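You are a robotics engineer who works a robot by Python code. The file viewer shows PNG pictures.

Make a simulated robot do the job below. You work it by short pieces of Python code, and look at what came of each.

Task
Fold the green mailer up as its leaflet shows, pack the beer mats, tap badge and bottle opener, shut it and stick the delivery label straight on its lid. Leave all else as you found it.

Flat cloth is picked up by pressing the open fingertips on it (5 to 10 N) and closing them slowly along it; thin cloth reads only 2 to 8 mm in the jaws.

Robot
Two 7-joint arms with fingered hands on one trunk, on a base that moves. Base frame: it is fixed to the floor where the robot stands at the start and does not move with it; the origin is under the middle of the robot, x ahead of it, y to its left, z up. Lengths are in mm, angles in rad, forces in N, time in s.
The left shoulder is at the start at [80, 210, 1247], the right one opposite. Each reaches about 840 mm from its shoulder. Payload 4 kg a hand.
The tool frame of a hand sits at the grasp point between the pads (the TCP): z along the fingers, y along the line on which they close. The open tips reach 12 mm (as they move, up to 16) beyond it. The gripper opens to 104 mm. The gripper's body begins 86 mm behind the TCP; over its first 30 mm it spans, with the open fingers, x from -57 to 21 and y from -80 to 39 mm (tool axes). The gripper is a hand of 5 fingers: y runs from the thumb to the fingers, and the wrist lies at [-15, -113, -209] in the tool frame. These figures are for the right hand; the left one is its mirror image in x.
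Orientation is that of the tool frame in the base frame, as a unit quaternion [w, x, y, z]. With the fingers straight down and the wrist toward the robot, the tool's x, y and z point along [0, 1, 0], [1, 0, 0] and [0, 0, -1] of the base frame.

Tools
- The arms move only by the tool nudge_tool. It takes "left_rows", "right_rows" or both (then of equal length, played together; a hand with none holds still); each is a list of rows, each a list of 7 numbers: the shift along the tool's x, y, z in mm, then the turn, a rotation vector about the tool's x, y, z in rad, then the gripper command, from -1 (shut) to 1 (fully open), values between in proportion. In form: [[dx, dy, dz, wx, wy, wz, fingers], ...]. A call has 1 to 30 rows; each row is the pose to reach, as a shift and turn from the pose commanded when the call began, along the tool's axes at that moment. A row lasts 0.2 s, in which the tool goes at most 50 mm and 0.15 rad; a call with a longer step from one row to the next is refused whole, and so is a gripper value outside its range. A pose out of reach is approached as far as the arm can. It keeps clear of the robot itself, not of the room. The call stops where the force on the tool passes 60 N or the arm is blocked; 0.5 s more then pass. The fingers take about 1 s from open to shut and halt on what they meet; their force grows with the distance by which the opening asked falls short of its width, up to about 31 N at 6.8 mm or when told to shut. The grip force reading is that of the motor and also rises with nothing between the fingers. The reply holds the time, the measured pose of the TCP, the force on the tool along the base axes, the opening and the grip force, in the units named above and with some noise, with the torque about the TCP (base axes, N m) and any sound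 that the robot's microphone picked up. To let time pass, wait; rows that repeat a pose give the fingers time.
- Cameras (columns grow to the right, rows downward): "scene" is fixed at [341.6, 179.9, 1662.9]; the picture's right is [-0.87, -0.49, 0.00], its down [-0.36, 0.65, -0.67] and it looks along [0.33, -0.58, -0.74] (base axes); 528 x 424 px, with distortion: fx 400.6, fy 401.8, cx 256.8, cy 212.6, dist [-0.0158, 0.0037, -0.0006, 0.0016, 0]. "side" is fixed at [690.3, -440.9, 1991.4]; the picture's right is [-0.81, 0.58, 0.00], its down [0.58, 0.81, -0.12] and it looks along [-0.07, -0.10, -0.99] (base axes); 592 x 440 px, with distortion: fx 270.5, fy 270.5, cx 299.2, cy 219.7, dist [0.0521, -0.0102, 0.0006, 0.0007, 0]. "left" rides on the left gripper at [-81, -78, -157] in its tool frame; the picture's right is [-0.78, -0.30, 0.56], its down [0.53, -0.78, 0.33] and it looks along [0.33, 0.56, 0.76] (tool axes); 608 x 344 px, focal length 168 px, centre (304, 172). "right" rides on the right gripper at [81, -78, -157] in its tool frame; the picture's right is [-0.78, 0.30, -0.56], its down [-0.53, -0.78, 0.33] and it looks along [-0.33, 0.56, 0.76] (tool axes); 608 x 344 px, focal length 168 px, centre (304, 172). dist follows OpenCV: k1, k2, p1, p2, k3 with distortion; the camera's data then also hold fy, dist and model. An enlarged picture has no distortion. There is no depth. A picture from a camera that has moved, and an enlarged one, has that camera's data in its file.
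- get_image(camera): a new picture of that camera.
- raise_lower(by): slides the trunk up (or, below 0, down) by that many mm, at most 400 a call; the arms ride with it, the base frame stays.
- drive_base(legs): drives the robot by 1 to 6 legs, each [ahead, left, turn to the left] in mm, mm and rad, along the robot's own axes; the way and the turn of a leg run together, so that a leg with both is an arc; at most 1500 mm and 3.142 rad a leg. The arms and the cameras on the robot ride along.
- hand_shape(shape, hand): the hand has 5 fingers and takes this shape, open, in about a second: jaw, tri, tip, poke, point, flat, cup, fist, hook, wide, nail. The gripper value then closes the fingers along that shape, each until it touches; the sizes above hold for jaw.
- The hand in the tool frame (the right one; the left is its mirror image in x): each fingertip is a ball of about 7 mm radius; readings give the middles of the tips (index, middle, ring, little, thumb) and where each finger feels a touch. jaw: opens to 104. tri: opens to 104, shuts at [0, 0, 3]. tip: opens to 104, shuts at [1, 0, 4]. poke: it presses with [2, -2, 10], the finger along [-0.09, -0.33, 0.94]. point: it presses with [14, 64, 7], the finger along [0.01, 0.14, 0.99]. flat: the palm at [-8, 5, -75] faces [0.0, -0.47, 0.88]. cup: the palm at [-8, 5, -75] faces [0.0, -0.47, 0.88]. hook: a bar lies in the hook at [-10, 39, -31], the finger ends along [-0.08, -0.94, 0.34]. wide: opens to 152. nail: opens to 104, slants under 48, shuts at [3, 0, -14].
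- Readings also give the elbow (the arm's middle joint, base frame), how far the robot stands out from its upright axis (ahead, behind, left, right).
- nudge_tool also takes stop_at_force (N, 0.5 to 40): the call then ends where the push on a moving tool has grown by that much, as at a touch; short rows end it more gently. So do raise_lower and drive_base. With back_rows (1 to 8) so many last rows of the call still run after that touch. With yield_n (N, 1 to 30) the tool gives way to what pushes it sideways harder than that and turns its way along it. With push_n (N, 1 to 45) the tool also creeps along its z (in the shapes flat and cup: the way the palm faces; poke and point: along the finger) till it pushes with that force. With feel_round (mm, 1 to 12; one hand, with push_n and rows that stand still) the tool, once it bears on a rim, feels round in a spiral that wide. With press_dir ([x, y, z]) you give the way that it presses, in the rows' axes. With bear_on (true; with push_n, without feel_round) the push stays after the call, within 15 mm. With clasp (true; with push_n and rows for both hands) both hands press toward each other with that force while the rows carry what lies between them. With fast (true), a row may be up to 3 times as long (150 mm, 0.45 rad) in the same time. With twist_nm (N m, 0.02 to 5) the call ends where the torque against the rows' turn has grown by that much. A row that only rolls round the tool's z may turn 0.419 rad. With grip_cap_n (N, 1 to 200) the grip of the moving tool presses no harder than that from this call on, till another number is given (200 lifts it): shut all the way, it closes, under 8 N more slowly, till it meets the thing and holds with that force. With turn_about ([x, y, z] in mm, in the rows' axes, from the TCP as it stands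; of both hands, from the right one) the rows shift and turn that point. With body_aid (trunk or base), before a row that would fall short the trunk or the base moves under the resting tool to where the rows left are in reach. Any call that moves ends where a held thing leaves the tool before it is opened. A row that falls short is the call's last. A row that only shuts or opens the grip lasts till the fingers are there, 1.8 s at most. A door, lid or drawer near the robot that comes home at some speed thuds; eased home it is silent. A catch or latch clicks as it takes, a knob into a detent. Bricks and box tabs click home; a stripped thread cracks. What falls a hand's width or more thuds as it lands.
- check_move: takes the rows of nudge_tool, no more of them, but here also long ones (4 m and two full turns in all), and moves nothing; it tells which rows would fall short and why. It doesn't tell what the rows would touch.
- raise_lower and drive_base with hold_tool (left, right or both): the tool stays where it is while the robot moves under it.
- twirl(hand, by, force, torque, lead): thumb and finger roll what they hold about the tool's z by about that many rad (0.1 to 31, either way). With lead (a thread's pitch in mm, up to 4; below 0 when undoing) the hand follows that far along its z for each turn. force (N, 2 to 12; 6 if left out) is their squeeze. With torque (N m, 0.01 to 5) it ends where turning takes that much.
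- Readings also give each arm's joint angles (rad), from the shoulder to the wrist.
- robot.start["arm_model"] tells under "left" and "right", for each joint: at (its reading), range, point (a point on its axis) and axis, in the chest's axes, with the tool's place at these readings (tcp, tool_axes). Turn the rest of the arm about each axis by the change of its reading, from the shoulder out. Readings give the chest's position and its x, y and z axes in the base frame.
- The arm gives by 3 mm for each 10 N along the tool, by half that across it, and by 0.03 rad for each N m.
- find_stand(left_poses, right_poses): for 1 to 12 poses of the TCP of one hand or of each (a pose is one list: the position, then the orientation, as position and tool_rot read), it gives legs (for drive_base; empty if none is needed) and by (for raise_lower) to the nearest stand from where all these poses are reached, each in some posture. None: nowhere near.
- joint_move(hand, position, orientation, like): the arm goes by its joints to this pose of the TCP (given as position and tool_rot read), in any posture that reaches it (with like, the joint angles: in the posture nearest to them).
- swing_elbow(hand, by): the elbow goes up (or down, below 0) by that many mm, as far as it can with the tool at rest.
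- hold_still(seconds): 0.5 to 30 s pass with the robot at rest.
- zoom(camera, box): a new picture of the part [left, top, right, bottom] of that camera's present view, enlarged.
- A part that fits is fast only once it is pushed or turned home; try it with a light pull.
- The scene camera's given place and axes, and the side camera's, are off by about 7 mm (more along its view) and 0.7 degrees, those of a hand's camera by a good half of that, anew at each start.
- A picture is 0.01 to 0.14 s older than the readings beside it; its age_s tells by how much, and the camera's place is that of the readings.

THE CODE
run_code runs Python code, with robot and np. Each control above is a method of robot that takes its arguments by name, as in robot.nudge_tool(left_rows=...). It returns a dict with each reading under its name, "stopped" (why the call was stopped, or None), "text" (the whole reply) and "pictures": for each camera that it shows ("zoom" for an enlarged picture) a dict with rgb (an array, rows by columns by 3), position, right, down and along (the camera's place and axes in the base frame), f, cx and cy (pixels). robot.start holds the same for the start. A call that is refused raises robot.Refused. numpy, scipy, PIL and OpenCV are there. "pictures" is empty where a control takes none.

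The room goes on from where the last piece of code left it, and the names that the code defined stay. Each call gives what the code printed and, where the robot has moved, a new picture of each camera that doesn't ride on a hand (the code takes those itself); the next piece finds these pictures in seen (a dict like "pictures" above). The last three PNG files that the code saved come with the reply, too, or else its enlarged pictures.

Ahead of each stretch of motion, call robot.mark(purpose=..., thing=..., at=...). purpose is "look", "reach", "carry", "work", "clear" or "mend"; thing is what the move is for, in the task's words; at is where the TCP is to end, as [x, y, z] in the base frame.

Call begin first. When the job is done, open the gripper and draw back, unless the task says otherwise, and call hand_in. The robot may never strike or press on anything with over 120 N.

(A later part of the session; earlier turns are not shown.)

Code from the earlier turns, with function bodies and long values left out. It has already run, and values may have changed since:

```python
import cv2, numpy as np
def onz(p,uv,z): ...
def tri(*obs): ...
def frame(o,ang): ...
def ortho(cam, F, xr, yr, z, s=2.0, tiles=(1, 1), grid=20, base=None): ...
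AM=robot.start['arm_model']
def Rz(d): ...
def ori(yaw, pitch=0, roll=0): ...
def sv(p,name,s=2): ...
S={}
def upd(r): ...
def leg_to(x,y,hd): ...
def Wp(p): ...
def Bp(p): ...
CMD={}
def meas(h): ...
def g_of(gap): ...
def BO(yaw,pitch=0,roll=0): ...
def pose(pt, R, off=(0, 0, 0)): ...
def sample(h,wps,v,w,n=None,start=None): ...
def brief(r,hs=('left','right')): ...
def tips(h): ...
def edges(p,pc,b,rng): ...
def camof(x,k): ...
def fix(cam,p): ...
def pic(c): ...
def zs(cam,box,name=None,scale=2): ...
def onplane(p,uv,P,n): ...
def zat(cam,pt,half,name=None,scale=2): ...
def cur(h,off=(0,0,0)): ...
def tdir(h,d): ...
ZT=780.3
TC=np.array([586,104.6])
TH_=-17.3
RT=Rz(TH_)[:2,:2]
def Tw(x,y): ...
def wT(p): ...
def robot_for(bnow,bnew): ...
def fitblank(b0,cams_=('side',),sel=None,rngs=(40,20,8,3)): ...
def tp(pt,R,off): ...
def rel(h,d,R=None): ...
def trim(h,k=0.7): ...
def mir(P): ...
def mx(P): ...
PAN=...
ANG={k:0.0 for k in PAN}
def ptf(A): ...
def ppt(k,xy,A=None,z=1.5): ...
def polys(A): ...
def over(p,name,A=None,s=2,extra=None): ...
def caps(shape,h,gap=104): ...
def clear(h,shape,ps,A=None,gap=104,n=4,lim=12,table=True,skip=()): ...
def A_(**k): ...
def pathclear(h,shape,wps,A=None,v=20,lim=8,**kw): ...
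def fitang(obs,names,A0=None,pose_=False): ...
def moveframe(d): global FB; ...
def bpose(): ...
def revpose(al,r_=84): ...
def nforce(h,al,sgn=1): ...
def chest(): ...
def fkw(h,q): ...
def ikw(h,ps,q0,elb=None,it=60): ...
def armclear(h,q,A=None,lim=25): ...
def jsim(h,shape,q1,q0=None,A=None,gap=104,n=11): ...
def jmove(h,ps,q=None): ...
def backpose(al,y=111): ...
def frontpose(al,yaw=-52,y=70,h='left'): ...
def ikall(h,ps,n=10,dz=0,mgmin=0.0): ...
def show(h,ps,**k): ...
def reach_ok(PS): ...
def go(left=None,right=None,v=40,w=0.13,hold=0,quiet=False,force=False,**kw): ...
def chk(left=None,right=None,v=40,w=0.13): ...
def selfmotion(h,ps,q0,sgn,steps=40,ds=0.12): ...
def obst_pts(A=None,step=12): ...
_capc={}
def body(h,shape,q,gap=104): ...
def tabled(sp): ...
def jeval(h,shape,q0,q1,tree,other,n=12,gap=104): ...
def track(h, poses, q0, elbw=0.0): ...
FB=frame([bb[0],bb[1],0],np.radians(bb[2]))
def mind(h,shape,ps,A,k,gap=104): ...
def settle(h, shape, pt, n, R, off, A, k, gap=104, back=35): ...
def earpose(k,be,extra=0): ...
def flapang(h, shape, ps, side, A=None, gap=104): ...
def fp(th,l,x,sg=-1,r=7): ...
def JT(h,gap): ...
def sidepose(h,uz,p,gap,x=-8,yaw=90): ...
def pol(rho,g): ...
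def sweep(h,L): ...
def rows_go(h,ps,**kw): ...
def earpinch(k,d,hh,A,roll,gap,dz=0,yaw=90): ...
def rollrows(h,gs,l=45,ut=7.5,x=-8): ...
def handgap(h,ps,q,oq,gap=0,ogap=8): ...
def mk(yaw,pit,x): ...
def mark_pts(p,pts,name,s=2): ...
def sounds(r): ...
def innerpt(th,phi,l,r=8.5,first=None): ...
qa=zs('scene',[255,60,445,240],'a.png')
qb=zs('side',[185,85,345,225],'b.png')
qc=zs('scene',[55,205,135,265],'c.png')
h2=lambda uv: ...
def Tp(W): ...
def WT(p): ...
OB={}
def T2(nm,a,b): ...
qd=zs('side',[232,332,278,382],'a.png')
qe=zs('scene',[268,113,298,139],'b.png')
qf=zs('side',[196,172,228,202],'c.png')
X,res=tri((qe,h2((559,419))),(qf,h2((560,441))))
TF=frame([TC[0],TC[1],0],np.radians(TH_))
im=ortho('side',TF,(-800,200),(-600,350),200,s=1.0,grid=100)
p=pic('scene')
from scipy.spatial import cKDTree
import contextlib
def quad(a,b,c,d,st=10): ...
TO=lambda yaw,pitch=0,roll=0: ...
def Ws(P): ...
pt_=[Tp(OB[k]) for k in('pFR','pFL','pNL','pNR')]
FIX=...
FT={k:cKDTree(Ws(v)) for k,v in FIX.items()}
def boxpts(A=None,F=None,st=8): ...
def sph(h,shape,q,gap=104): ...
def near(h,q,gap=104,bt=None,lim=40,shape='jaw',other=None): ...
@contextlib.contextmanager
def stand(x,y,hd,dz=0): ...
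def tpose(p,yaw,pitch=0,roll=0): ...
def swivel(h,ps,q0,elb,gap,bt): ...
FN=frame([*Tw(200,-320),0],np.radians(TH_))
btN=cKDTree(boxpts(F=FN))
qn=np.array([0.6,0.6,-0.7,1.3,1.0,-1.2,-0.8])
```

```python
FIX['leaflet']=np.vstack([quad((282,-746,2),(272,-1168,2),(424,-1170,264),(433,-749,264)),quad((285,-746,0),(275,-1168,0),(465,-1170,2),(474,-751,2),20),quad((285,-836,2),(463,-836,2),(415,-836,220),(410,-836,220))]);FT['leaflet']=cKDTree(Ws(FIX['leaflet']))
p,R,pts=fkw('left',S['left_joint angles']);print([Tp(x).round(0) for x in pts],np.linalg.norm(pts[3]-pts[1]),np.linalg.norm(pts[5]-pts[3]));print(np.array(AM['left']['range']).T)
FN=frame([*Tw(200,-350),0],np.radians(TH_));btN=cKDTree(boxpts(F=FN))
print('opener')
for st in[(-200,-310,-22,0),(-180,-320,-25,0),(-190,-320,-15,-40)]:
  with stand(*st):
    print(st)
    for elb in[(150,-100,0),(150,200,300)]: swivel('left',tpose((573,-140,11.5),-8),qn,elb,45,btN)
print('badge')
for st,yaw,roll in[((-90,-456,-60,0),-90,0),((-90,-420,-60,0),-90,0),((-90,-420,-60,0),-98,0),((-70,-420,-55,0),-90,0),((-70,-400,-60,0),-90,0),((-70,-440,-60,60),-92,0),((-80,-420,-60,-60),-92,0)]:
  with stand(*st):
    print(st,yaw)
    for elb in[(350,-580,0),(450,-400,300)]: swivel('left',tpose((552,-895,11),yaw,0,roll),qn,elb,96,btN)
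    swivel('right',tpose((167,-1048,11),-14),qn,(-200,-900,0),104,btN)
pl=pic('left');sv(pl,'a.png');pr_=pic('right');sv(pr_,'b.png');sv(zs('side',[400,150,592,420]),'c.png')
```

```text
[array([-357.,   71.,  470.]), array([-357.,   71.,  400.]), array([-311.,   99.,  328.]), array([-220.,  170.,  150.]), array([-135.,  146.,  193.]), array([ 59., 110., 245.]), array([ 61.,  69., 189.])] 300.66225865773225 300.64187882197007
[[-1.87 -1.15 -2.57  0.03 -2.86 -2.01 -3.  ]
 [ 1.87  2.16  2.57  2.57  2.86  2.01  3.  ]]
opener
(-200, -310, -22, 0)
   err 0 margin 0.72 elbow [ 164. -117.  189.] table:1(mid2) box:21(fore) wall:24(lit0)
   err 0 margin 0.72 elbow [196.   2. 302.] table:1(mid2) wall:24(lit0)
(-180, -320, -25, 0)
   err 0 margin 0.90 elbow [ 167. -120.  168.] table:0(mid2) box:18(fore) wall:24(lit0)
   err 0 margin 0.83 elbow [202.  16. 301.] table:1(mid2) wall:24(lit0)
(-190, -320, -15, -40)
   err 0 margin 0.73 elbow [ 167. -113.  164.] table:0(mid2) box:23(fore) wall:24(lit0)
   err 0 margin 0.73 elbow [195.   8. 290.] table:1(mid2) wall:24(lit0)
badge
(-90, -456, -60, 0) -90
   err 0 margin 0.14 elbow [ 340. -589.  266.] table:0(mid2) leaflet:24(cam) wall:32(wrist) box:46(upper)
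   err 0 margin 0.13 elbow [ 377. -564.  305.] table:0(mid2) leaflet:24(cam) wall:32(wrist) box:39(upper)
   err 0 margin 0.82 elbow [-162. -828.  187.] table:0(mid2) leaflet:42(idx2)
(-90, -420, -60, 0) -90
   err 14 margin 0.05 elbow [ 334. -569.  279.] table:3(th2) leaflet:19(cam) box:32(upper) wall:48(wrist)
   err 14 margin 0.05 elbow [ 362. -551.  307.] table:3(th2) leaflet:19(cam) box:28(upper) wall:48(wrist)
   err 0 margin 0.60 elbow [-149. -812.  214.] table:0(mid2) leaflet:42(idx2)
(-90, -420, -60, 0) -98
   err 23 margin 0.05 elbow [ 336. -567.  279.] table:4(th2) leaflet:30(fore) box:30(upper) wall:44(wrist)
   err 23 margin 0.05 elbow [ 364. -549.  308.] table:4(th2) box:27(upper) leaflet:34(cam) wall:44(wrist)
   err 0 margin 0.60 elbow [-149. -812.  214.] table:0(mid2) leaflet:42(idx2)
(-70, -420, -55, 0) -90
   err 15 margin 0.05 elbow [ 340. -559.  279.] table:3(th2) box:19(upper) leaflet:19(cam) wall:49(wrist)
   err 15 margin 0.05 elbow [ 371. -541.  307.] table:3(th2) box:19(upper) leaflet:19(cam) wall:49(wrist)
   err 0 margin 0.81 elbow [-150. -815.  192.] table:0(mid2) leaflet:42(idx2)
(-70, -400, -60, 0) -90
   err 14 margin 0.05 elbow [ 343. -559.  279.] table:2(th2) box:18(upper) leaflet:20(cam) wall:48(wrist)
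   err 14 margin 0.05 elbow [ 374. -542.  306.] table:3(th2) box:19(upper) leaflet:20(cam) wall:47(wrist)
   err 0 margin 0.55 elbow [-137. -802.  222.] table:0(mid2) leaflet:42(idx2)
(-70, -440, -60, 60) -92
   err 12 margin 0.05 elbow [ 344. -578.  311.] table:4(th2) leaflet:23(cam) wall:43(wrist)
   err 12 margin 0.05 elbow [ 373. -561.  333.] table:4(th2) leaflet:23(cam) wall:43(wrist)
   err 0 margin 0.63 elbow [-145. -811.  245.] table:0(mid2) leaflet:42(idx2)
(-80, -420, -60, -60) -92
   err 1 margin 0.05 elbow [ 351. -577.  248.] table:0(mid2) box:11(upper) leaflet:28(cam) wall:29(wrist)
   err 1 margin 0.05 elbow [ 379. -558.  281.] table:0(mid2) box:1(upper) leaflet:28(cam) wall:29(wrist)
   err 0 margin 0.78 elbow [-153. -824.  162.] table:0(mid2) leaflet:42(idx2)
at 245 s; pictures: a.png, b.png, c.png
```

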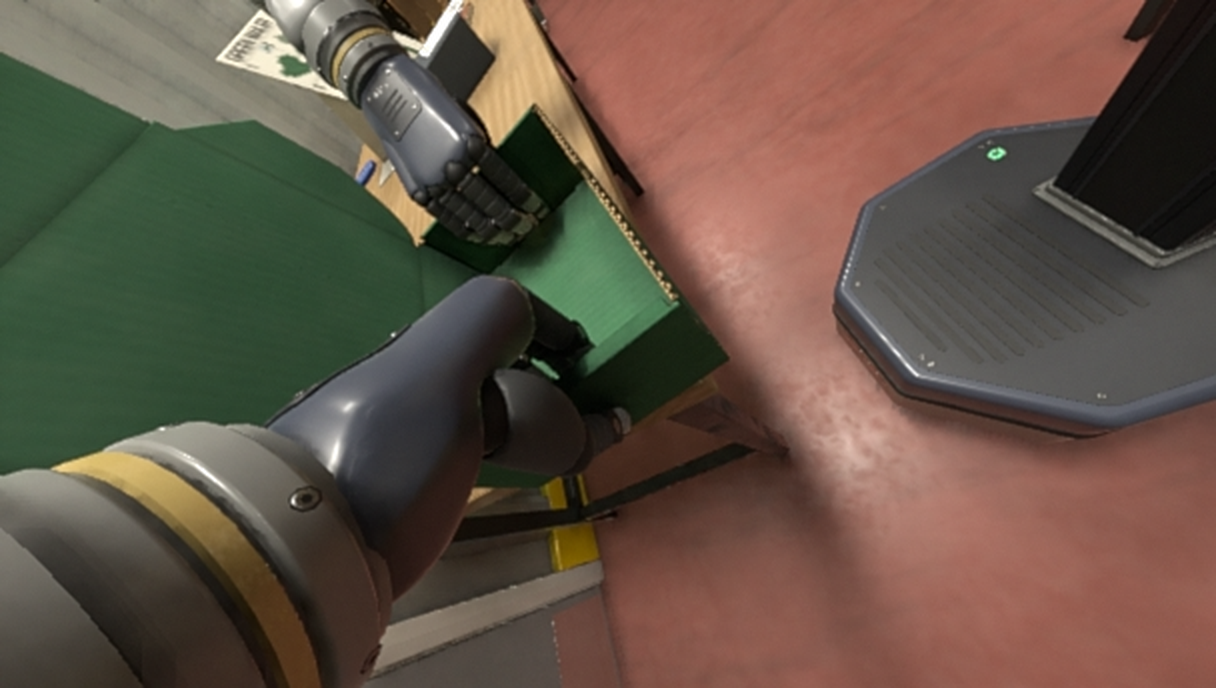

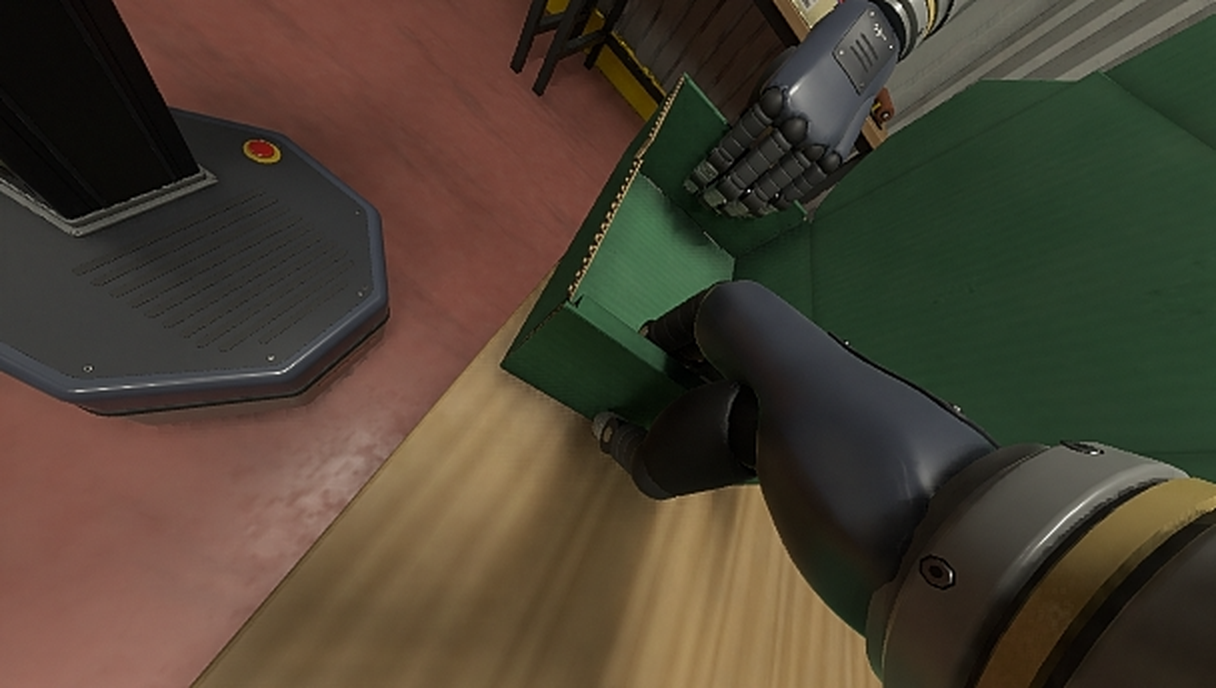

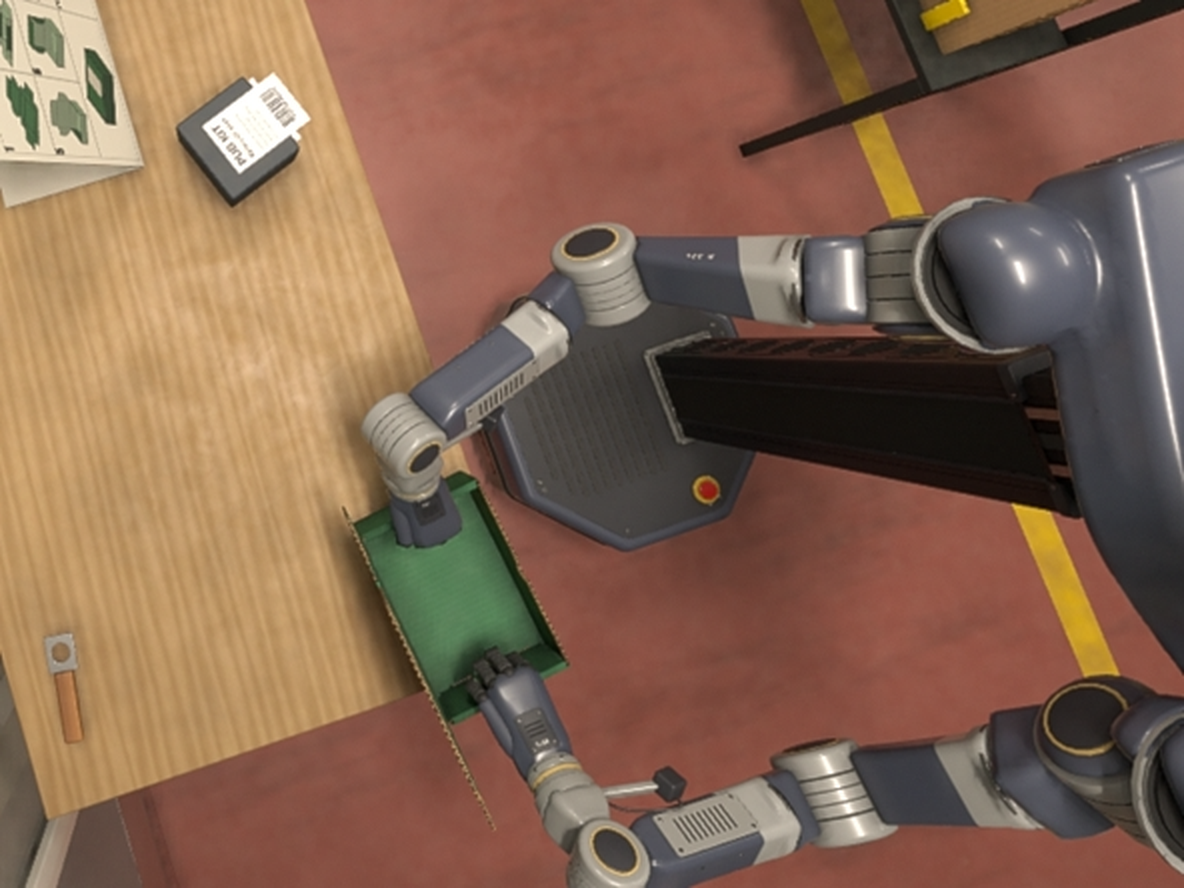

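```python
def rpose():
    x,y,h=S['robot x, y, heading'];return np.r_[wT((x,y)),np.degrees(h)-TH_]
def drive_to(x,y,hd,**kw):
    a=S['robot x, y, heading'];W=Tw(x,y);leg=leg_to(W[0],W[1],np.radians(hd+TH_))
    r=upd(robot.drive_base(legs=[leg],**kw));b=S['robot x, y, heading']
    R=Rz(np.degrees(b[2]-a[2]));mv=lambda p: R@(np.array(p)-[a[0],a[1],0])+[b[0],b[1],0]
    for h in('left','right'):
        if kw.get('hold_tool') in(h,'both'): continue
        CMD[h]=(mv(CMD[h][0]),R@CMD[h][1])
    print('leg',np.round(leg,2),'stopped',r['stopped'],'robot',rpose().round(1),sounds(r));brief(r)
    return mv,np.degrees(b[2]-a[2])
bh=np.degrees(np.arctan2(FB[1][1,0],FB[1][0,0]))-TH_;rp=rpose();relb=Rz(-rp[2])[:2,:2]@(wT(FB[0])-rp[:2]);hd=rp[2]-bh
tgt=np.array([200,-350])-Rz(hd)[:2,:2]@relb;print(rp,relb,hd,tgt)
robot.mark(purpose='carry',thing='green mailer',at=[float(v) for v in WT((186,-463,20))])
r=go(left=[rel('left',(0,-1,16))],right=[rel('right',(0,-1,16))],v=10)
mv,dh=drive_to(tgt[0],tgt[1],hd)
o=mv([FB[0][0],FB[0][1],0]);FB=frame(o,np.arctan2(FB[1][1,0],FB[1][0,0])+np.radians(dh))
print(tips('left').round(0),tips('right').round(0))
```

```text
[-439.65 -135.99    0.23] [515.32  18.1 ] -7.128005707689502 [-313.59 -304.01]
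left B [ -9.3 116.2  47.7] err [ 3.1  3.2 -3.7] rot err 0.010 F [0.1 5.8 0.8] gap 5.0 gf 25.9 elb [-255.  319.  155.]
right B [ -13.6 -114.5   34.3] err [-1.6 -2.5 -1.7] rot err 0.005 F [ 0.1 -5.6  0. ] gap 12.0 gf 30.9 elb [-286. -280.  178.]
  > left_touch: [[-4.8, 5.2, 3.6], [11.0, 3.8, 2.3], [26.6, 2.0, -2.4], -, [1.9, -4.8, 2.2]]
  > right_touch: [[3.3, 6.1, 1.8], [-11.0, 5.4, 2.3], [-27.2, 6.1, -0.4], -, [-0.1, -3.4, -0.3]]
  > left joints allow a turn about the tool's z of: [2.094, -2.618]
  > right joints allow a turn about the tool's z of: [2.967, -1.745]
leg [ 136.04 -160.24   -0.13] stopped None robot [-315.7 -316.5   -7.3] []
left B [  99.9 -137.1   48.2] err [ 8.  11.3 -3.2] rot err 0.008 F [1.9 5.7 0.9] gap 5.8 gf 25.9 elb [-114.  101.  154.]
right B [  66.3 -365.4   33. ] err [ 3.6  6.1 -3. ] rot err 0.008 F [-1.6 -5.8 -0.6] gap 12.0 gf 30.8 elb [-227. -494.  176.]
  > left_touch: [[-4.7, 4.8, 3.2], [11.0, 3.9, 1.7], [26.4, 2.1, -2.4], -, [0.7, -4.9, 1.9]]
  > right_touch: [[3.9, 5.3, 2.1], [-10.5, 6.4, 1.9], [-27.1, 6.0, -1.3], -, [0.3, -4.1, -0.1]]
[[-11. 117.  45.]
 [  4. 117.  45.]
 [ 21. 115.  50.]
 [ 37. 115.  61.]
 [ -5. 135.  46.]] [[ -13.  -96.   31.]
 [   2.  -95.   31.]
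 [  18.  -95.   34.]
 [  33.  -93.   44.]
 [  -9. -113.   33.]]
at 248 s; pictures: scene, side
```

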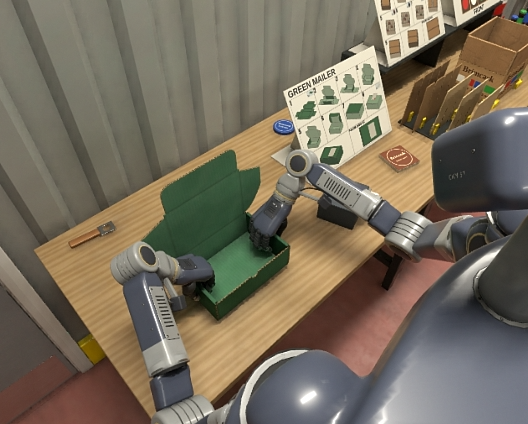

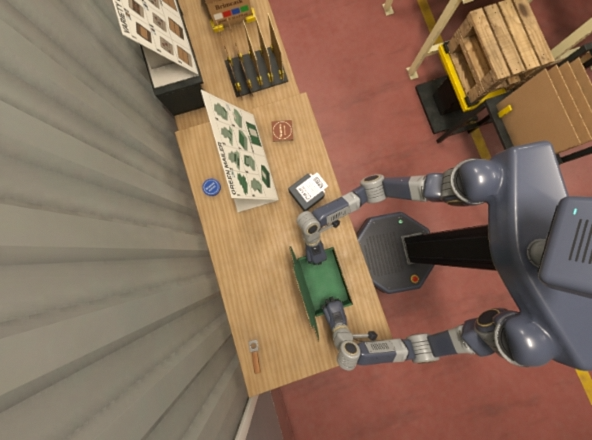

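```python
for h in('left','right'): CMD[h]=(CMD[h][0]+FB[1]@np.array([5,8.4,0]),CMD[h][1])
moveframe((5,8.4,0))
def drive_to(x,y,hd,**kw):
    a=S['robot x, y, heading'];W=Tw(x,y);leg=leg_to(W[0],W[1],np.radians(hd+TH_));m0={h:meas(h) for h in CMD}
    r=upd(robot.drive_base(legs=[leg],**kw));b=S['robot x, y, heading']
    for h in('left','right'):
        if kw.get('hold_tool') in(h,'both'): continue
        p,R=meas(h);D=R@m0[h][1].T;Rr=Rz(np.degrees(np.arctan2(D[1,0],D[0,0])))
        CMD[h]=(p+Rr@(CMD[h][0]-m0[h][0]),Rr@CMD[h][1])
    print('leg',np.round(leg,2),'stopped',r['stopped'],'robot',rpose().round(1),sounds(r));brief(r)
    return r
robot.mark(purpose='carry',thing='green mailer',at=[float(v) for v in rel('right',(0,0,-15))[0]])
r=go(left=[rel('left',(0,1.5,-15.5))],right=[rel('right',(0,-1.5,-15))],v=8)
print(sounds(r))
robot.mark(purpose='clear',thing='green mailer',at=[float(v) for v in rel('right',(0,0,90))[0]])
r=go(left=[(*CMD['left'],g_of(34))],right=[(*CMD['right'],g_of(34))],hold=1,grip_cap_n=200)
for h in('left','right'): trim(h,0.9)
print(tips('left').round(0),tips('right').round(0))
p1=zat('scene',(0,0,60),100,None); over(p1,'a.png')
p2=zat('side',(0,0,60),60,None); over(p2,'b.png')
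```

```text
left B [-11.4 118.3  33.8] err [ 1.   3.8 -2.1] rot err 0.005 F [0.9 4.  3.8] gap 5.9 gf 26.0 elb [-265.  322.  153.]
right B [ -15.2 -113.2   18.9] err [-3.2  0.3 -2.1] rot err 0.005 F [-0.  -4.5  0.1] gap 10.7 gf 30.5 elb [-292. -276.  174.]
  > left_touch: [[-5.5, 5.0, 3.5], [10.8, 3.7, 1.6], [26.3, 2.5, -2.6], [42.3, 1.8, -13.3], [1.2, -4.8, 2.0]]
  > right_touch: [[5.8, 6.3, 3.4], [-10.5, 6.2, 2.3], [-27.1, 6.4, -1.1], -, [-0.1, -2.8, 0.9]]
  > left joints allow a turn about the tool's z of: [2.094, -2.793]
  > right joints allow a turn about the tool's z of: [4.538, -1.745]
[]
left B [-13.3 116.7  34.2] err [-0.8  2.2 -1.7] rot err 0.004 F [ 0.3 -0.1  1.3] gap 34.3 gf 0.0 elb [-263.  322.  150.]
right B [ -14.8 -111.7   19.4] err [-2.8  1.8 -1.6] rot err 0.002 F [ 0.  -1.   0.3] gap 33.0 gf 0.1 elb [-292. -279.  173.]
  > left_mean force: [0.35, 0.32, 0.86]
  > right_mean force: [-0.15, -0.95, 0.33]
  > left joints allow a turn about the tool's z of: [2.094, -2.793]
  > right joints allow a turn about the tool's z of: [4.538, -1.745]
  > heard: click, click, click, click
[[-21.  93.  30.]
 [ -4.  93.  30.]
 [ 12.  91.  34.]
 [ 27.  87.  47.]
 [-10. 141.  31.]] [[ -22.  -88.   16.]
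 [  -5.  -88.   16.]
 [  12.  -87.   20.]
 [  27.  -85.   31.]
 [ -15. -137.   17.]]
at 251 s; pictures: scene, side, a.png, b.png
```

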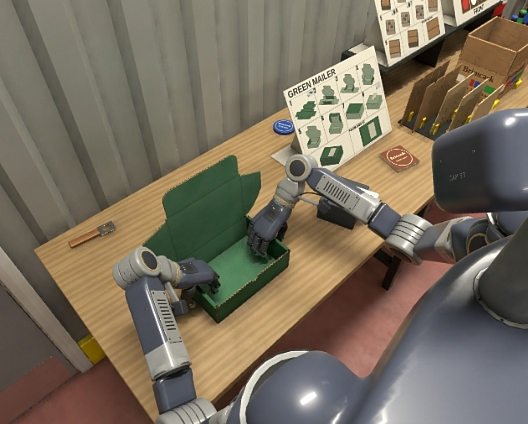

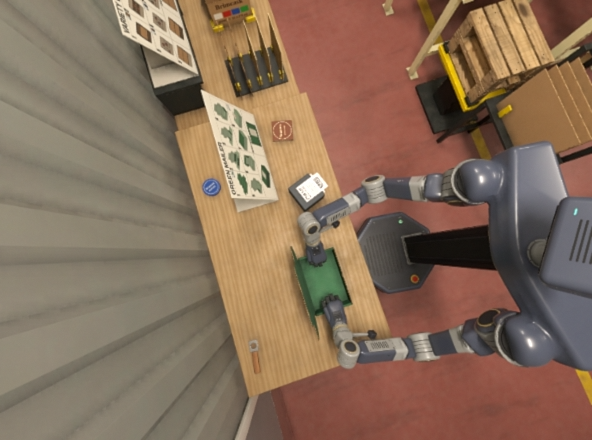

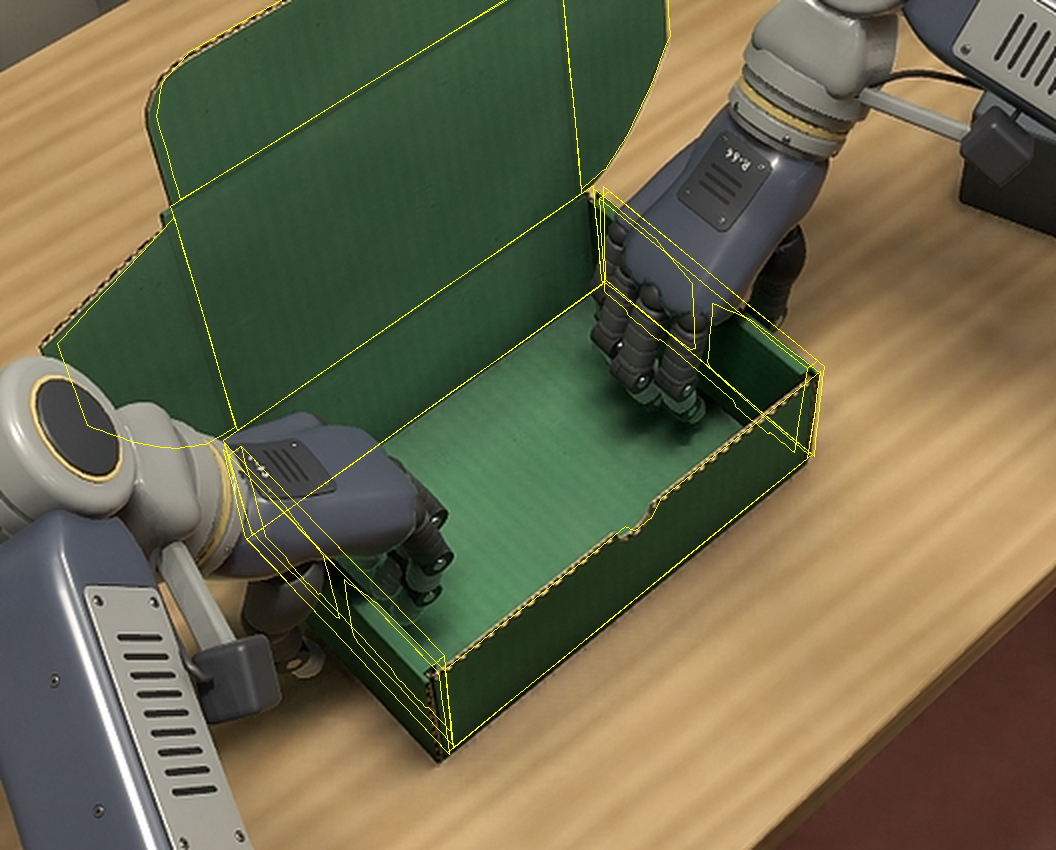

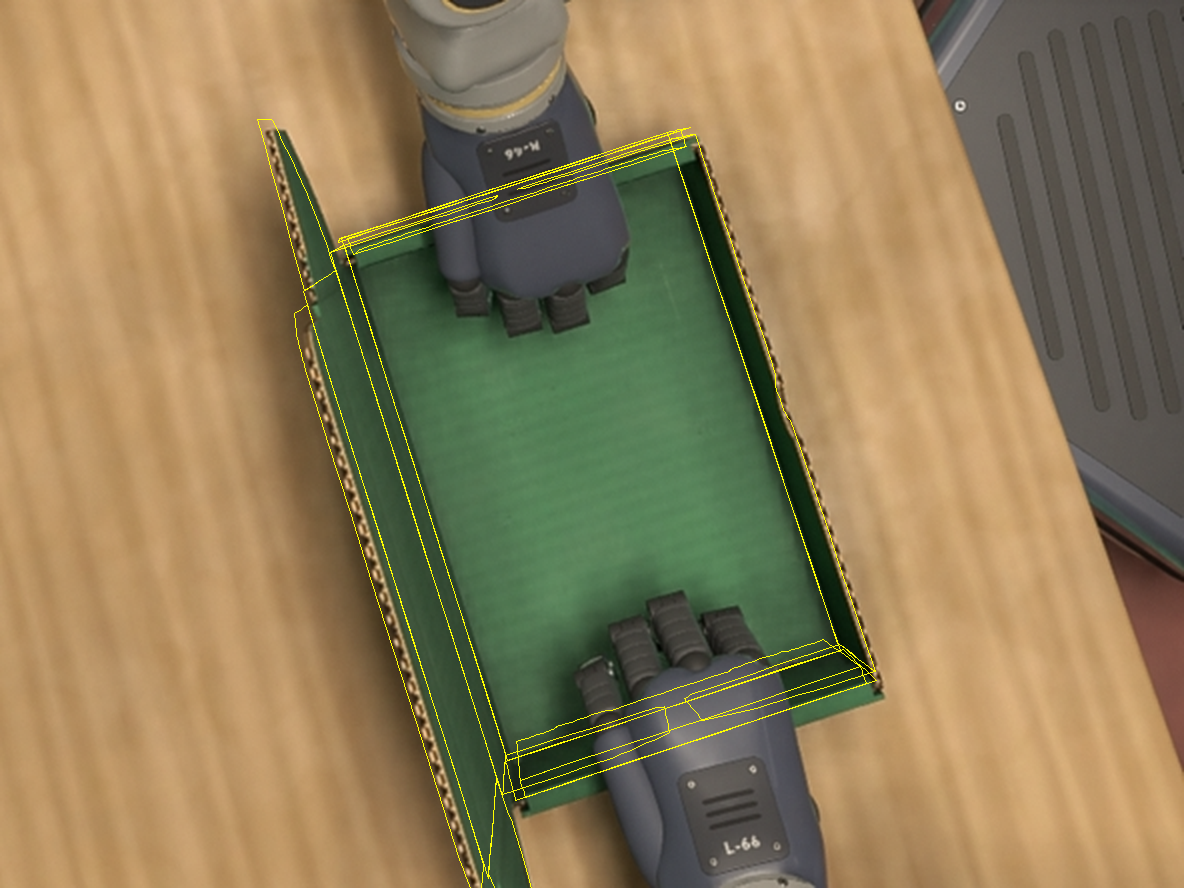

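```python
moveframe((0,5,0))
def rfp(p,yaw,pitch=0,roll=0):
    # pose given in the robot's own frame
    rp=rpose();q=rp[:2]+Rz(rp[2])[:2,:2]@np.array(p[:2],float);return tpose((q[0],q[1],p[2]),yaw+rp[2],pitch,roll)
wl=[rel('left',(-4,0,72)),(*rfp((470,270,125),-50,0),g_of(40)),(*rfp((430,400,110),0,0),g_of(48))]
wr=[rel('right',(-4,0,86)),(*rfp((480,-150,125),70,5),0.4),(*rfp((450,-180,125),46,8),1)]
bt=cKDTree(boxpts())
def sim(h,wps,bt=None,v=35,step=2,lim=30,q0=None,shape='jaw',other=None,start=None):
    ps_=sample(h,wps,v,0.13,start=start);tr=track(h,ps_,S[h+'_joint angles'] if q0 is None else q0)
    for i,(x_,t_) in enumerate(zip(ps_,tr)):
        if i%step==0 or i==len(ps_)-1:
            print(' ',Tp(x_[0]).round(0),'e%.0f m%.2f'%(t_[1],t_[2]),'elb',Tp(Wp(t_[3])).round(0),near(h,t_[0],(x_[2]+1)*52,bt,lim,shape,other))
    return tr[-1][0]
sim('left',wl,bt);sim('right',wr,bt)
chk(left=wl,right=wr)
```

```text
[ 188. -239.   69.] e0 m0.31 elb [-44. -25. 160.] box:9(th2)
  [ 186. -216.  110.] e0 m0.29 elb [-44.  -0. 171.] box:22(mid2)
  [ 185. -165.  117.] e0 m0.31 elb [-74.  22. 164.] 
  [ 185. -114.  124.] e0 m0.33 elb [-101.   38.  159.] 
  [179. -73. 121.] e0 m0.37 elb [-131.   38.  149.] 
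  [172. -34. 117.] e0 m0.39 elb [-155.   31.  139.] 
  [165.   6. 112.] e0 m0.41 elb [-171.   20.  131.] 
  [162.  25. 110.] e0 m0.42 elb [-177.   15.  128.] 
  [ 186. -468.   52.] e0 m0.37 elb [ -83. -639.  182.] box:12(idx2)
  [ 180. -474.  107.] e0 m0.31 elb [ -79. -657.  196.] box:23(mid2)
  [ 158. -503.  117.] e0 m0.34 elb [-123. -673.  174.] 
  [ 137. -530.  125.] e0 m0.37 elb [-165. -672.  153.] 
  [ 117. -545.  125.] e0 m0.40 elb [-204. -651.  131.] 
  [ 108. -552.  125.] e0 m0.41 elb [-221. -635.  121.] 
OK
at 251 s; pictures: scene, side
```

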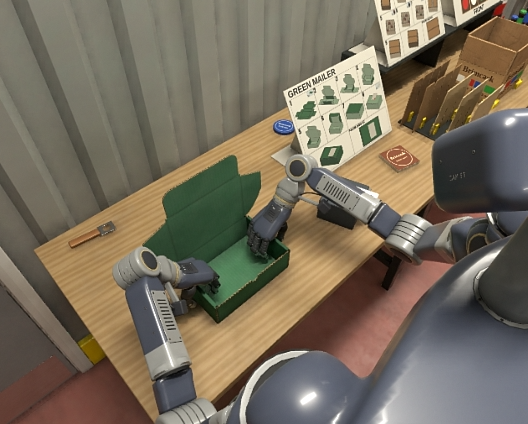

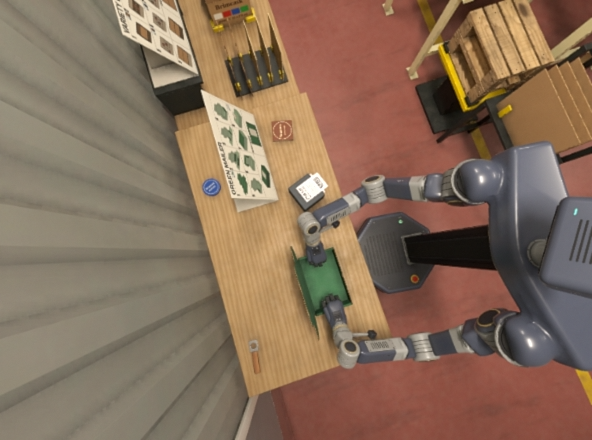

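```python
robot.mark(purpose='clear',thing='green mailer',at=[float(v) for v in wl[-1][0]])
r=go(left=wl,right=wr,v=35)
print(sounds(r))
for h in('left','right'): trim(h,0.7)
p1=zat('scene',(0,0,90),90,None); over(p1,'a.png')
p2=zat('side',(0,0,40),45,'b.png')
pz=zat('scene',(0,-110,30),32,'c.png')
```

```text
left B [-39.7 375.4 112.8] err [ 2.5 -0.7  2.8] rot err 0.003 F [-0.1  0.2 -0.1] gap 47.3 gf 0.1 elb [-352.  319.  114.]
right B [ -95.2 -203.3  124.2] err [-0.8 -1.4 -0.8] rot err 0.006 F [-0.5 -0.4  0.5] gap 102.2 gf 0.1 elb [-415. -255.  112.]
  > left joints allow a turn about the tool's z of: [3.142, -4.014]
  > right joints allow a turn about the tool's z of: [1.745, -3.142]
[]
at 255 s; pictures: scene, side, a.png, b.png, c.png
```

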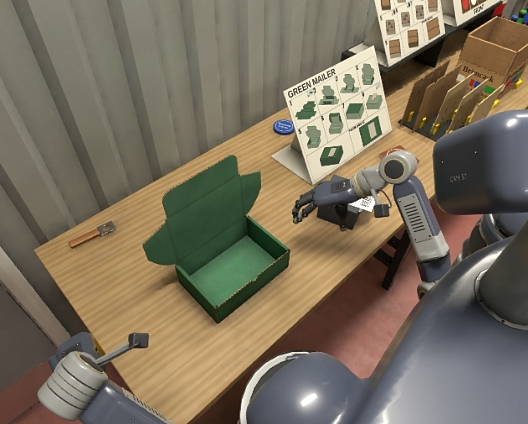

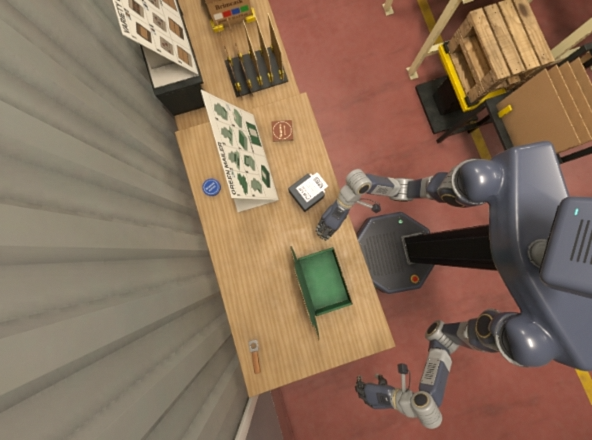

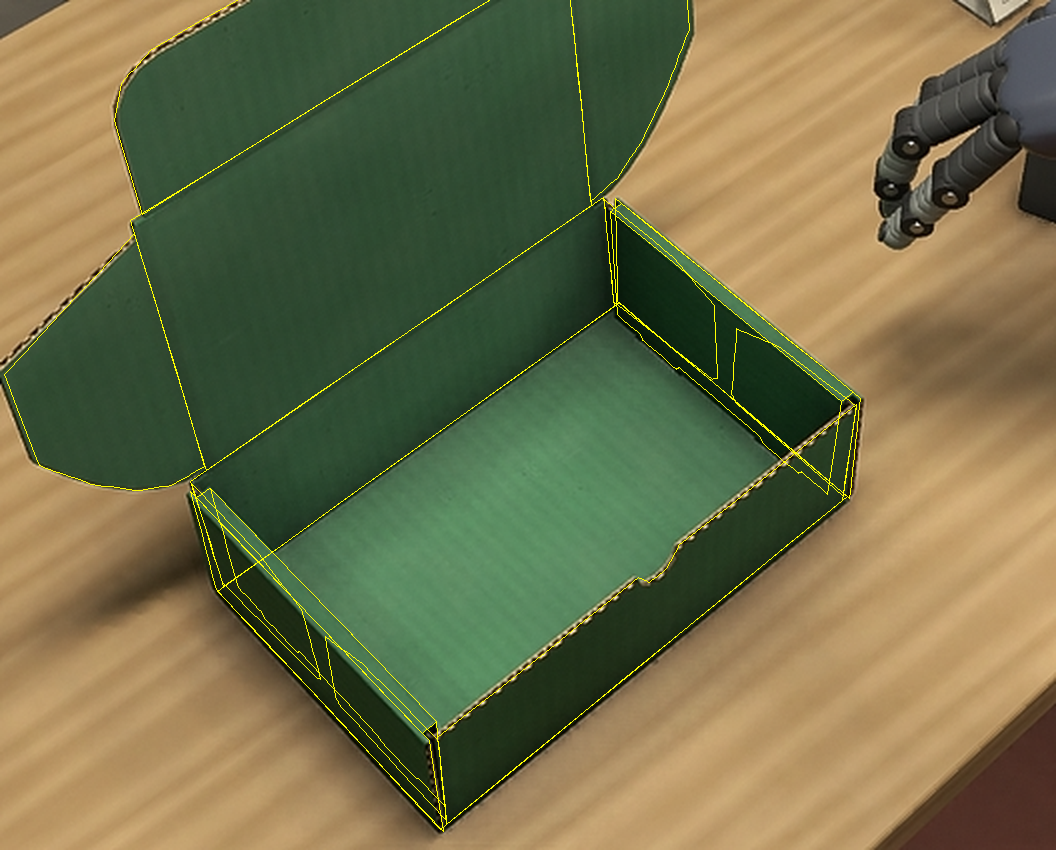

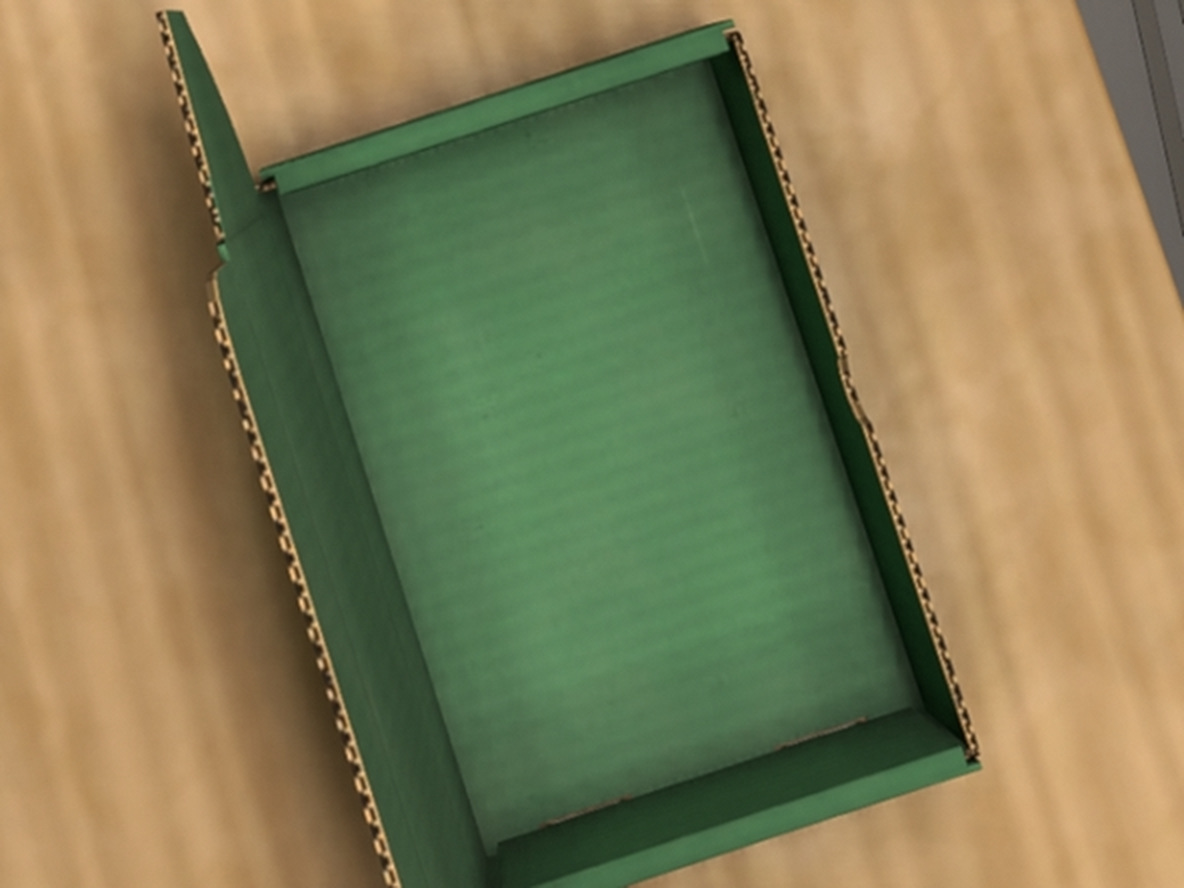

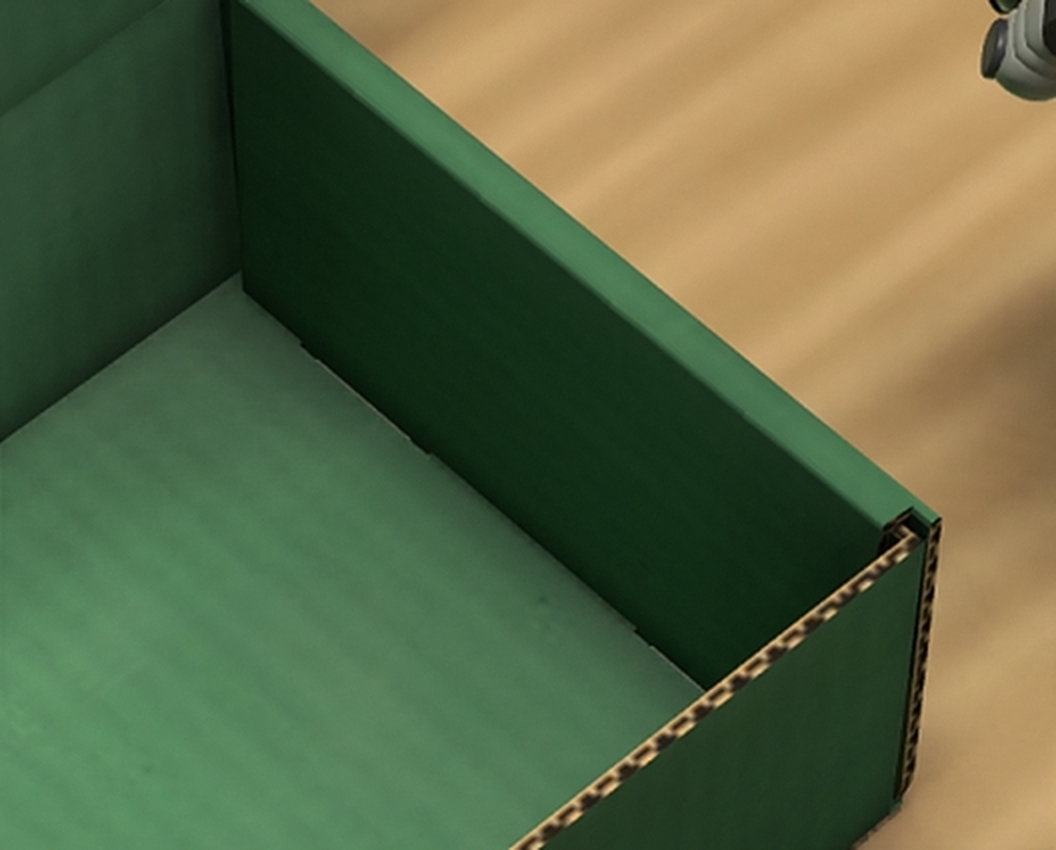

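```python
obs=[(p1,'lid',(302,107.5),(134,222)),(p1,'B',(152,-115.3),(605,201)),(p1,'B',(152,115.3),(194,483)),(p1,'F',(-151.4,-115.3),(858,403)),(p1,'F',(-151.4,115.3),(436,737)),(p1,'base',(-76.3,118.5),(441,829)),(p1,'base',(-76.3,-118.5),(850,496)),
(p2,'F',(-151.4,115.3),(974,759)),(p2,'F',(-151.4,-115.3),(734,35)),(p2,'oR',(77.8,-194),(262,174)),(p2,'oR',(-77.8,-194),(731,23)),(p2,'wR',(272,-173),(163,14))]
A,d=fitang(obs,['F','B'],ANG,True);moveframe(d);ANG.update(A);bt=cKDTree(boxpts())
print('box',wT(FB[0]).round(1),np.degrees(np.arctan2(FB[1][1,0],FB[1][0,0]))-TH_)
def simdrive(x,y,hd,q={},n=5,lim=45,frm=None,gap={}):
    a=rpose() if frm is None else np.array(frm)
    for f in np.linspace(0,1,n):
        s=a+(np.array([x,y,hd])-a)*f
        with stand(*s): print(s.round(0),'L',near('left',q.get('left',S['left_joint angles']),gap.get('left',60),bt,lim),'| R',near('right',q.get('right',S['right_joint angles']),104,bt,lim))
simdrive(-200,-310,-22)
with stand(-200,-310,-22):
    qL=np.array(S['left_joint angles']);st=fkw('left',qL)[:2];print(Tp(st[0]).round(0))
    wl=[(*tpose((500,-120,95),-8),g_of(48)),tpose((573,-140,55),-8),tpose((573,-140,12),-8)]
    q=sim('left',wl,bt,start=st,lim=40)
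    print('back')
    wb=[tpose((570,-135,60),-8),tpose((430,-70,120),-20),tpose((250,-90,125),-55),(*pose((-5,85,120),BO(-85)),g_of(24)),pose((8,66,95),BO(-90)),pose((8,66,15),BO(-90))]
    q=sim('left',wb,bt,start=wl[-1][:2],q0=q,lim=40)
```

```text
{'F': np.float64(89.1), 'B': np.float64(86.3)} [-0.9  0.3 -0.1] res mm [ 0.2  0.9  0.6 -0.8 -0.7  0.  -0.8  0.8 -0.1  0.2 -0.1  0.8 -0.7  1.1 -0.4 -2.5 -0.  -0.6 -0.3  0.2  0.2 -0.  -0.8 -1. ]
box [ 201.9 -350.7] -0.35200295100564816
[-316. -316.   -7.] L  | R 
[-287. -315.  -11.] L  | R 
[-258. -313.  -15.] L  | R 
[-229. -312.  -18.] L  | R 
[-200. -310.  -22.] L  | R printer:38(th2)
[ 342. -104.  113.]
  [ 373. -107.  109.] e0 m0.39 elb [ 44. -70. 122.] 
  [ 437. -114.  102.] e0 m0.53 elb [ 83. -63. 140.] 
  [ 500. -120.   95.] e0 m0.66 elb [124. -65. 165.] 
  [ 555. -135.   65.] e0 m0.86 elb [157. -76. 190.] wall:40(lit0)
  [ 573. -140.   12.] e0 m0.73 elb [164. -86. 194.] table:1(mid2) wall:24(lit0)
back
  [ 571. -136.   46.] e0 m0.81 elb [167. -80. 198.] wall:24(lit0) table:35(mid2)
  [ 523. -113.   80.] e0 m0.75 elb [137. -62. 176.] 
  [465. -86. 105.] e0 m0.56 elb [104. -48. 157.] 
  [402. -73. 121.] e0 m0.39 elb [ 73. -42. 143.] 
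  [333. -81. 123.] e0 m0.23 elb [ 36. -40. 129.] 
  [264. -88. 125.] e0 m0.12 elb [ -7. -24. 125.] 
  [ 234. -143.  124.] e0 m0.15 elb [-22. -12. 129.] box:10(ring0)
  [ 214. -209.  122.] e0 m0.24 elb [ -8.   2. 138.] box:17(lit0)
  [ 201. -271.  113.] e0 m0.35 elb [ 27.   8. 150.] box:28(th2)
  [ 210. -285.   50.] e0 m0.43 elb [  8.  -2. 139.] box:12(th1) table:39(mid2)
  [ 210. -285.   15.] e0 m0.34 elb [ -9.  -7. 133.] box:-3(th0) table:4(mid2)
at 255 s; pictures: none, as the robot has not moved
```

```python
robot.mark(purpose='reach',thing='bottle opener',at=[float(v) for v in WT((573,-140,12))])
drive_to(-200,-310,-22)
wl=[(*tpose((500,-120,95),-8),g_of(48)),tpose((573,-140,45),-8)]
r=go(left=wl,v=40)
trim('left',0.8)
def TT(h): p,R=meas(h);return np.array([Tp(p+R@np.array(t)) for t in S[h+'_fingertips']])
print(TT('left').round(1))
def zw(cam,W,half,name=None): return zat(cam,Bp(W),half,name)
def marks(p,pts,name,s=2): mark_pts(p,[(Bp(W),c) for W,c in pts],name,s)
pl=zw('left',WT((575,-140,15)),75)
marks(pl,[(OB[k],'red') for k in('oHFR','oHNR','oHFL','oHNL','oEnd')]+[(WT((t[0],t[1],7)),'yellow') for t in TT('left')],'a.png')
ps=zw('scene',WT((575,-140,30)),45,'b.png')
```

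```text
leg [110.55  35.66  -0.26] stopped None robot [-198.5 -301.5  -21.5] []
left B [142.3 253.  112. ] err [ 0.7 -0.4  0.8] rot err 0.004 F [0.6 0.7 0.3] gap 47.3 gf 0.1 elb [-176.  277.  113.]
right B [ -55.4 -293.3  127. ] err [-0.3 -0.3 -0.2] rot err 0.004 F [-0.6 -0.2 -0.5] gap 102.2 gf 0.1 elb [-377. -266.  112.]
left B [370.5 214.4  45. ] err [0.7 1.5 0. ] rot err 0.008 F [0.5 1.  0.3] gap 47.3 gf 0.0 elb [-37. 266. 196.]
  > left joints allow a turn about the tool's z of: [0.873, -1.396]
[[ 603.9 -149.    40.5]
 [ 606.  -130.8   40.5]
 [ 608.6 -116.    45.5]
 [ 612.6 -101.6   56.8]
 [ 541.9 -134.    42.4]]
at 259 s; pictures: scene, side, a.png, b.png
```

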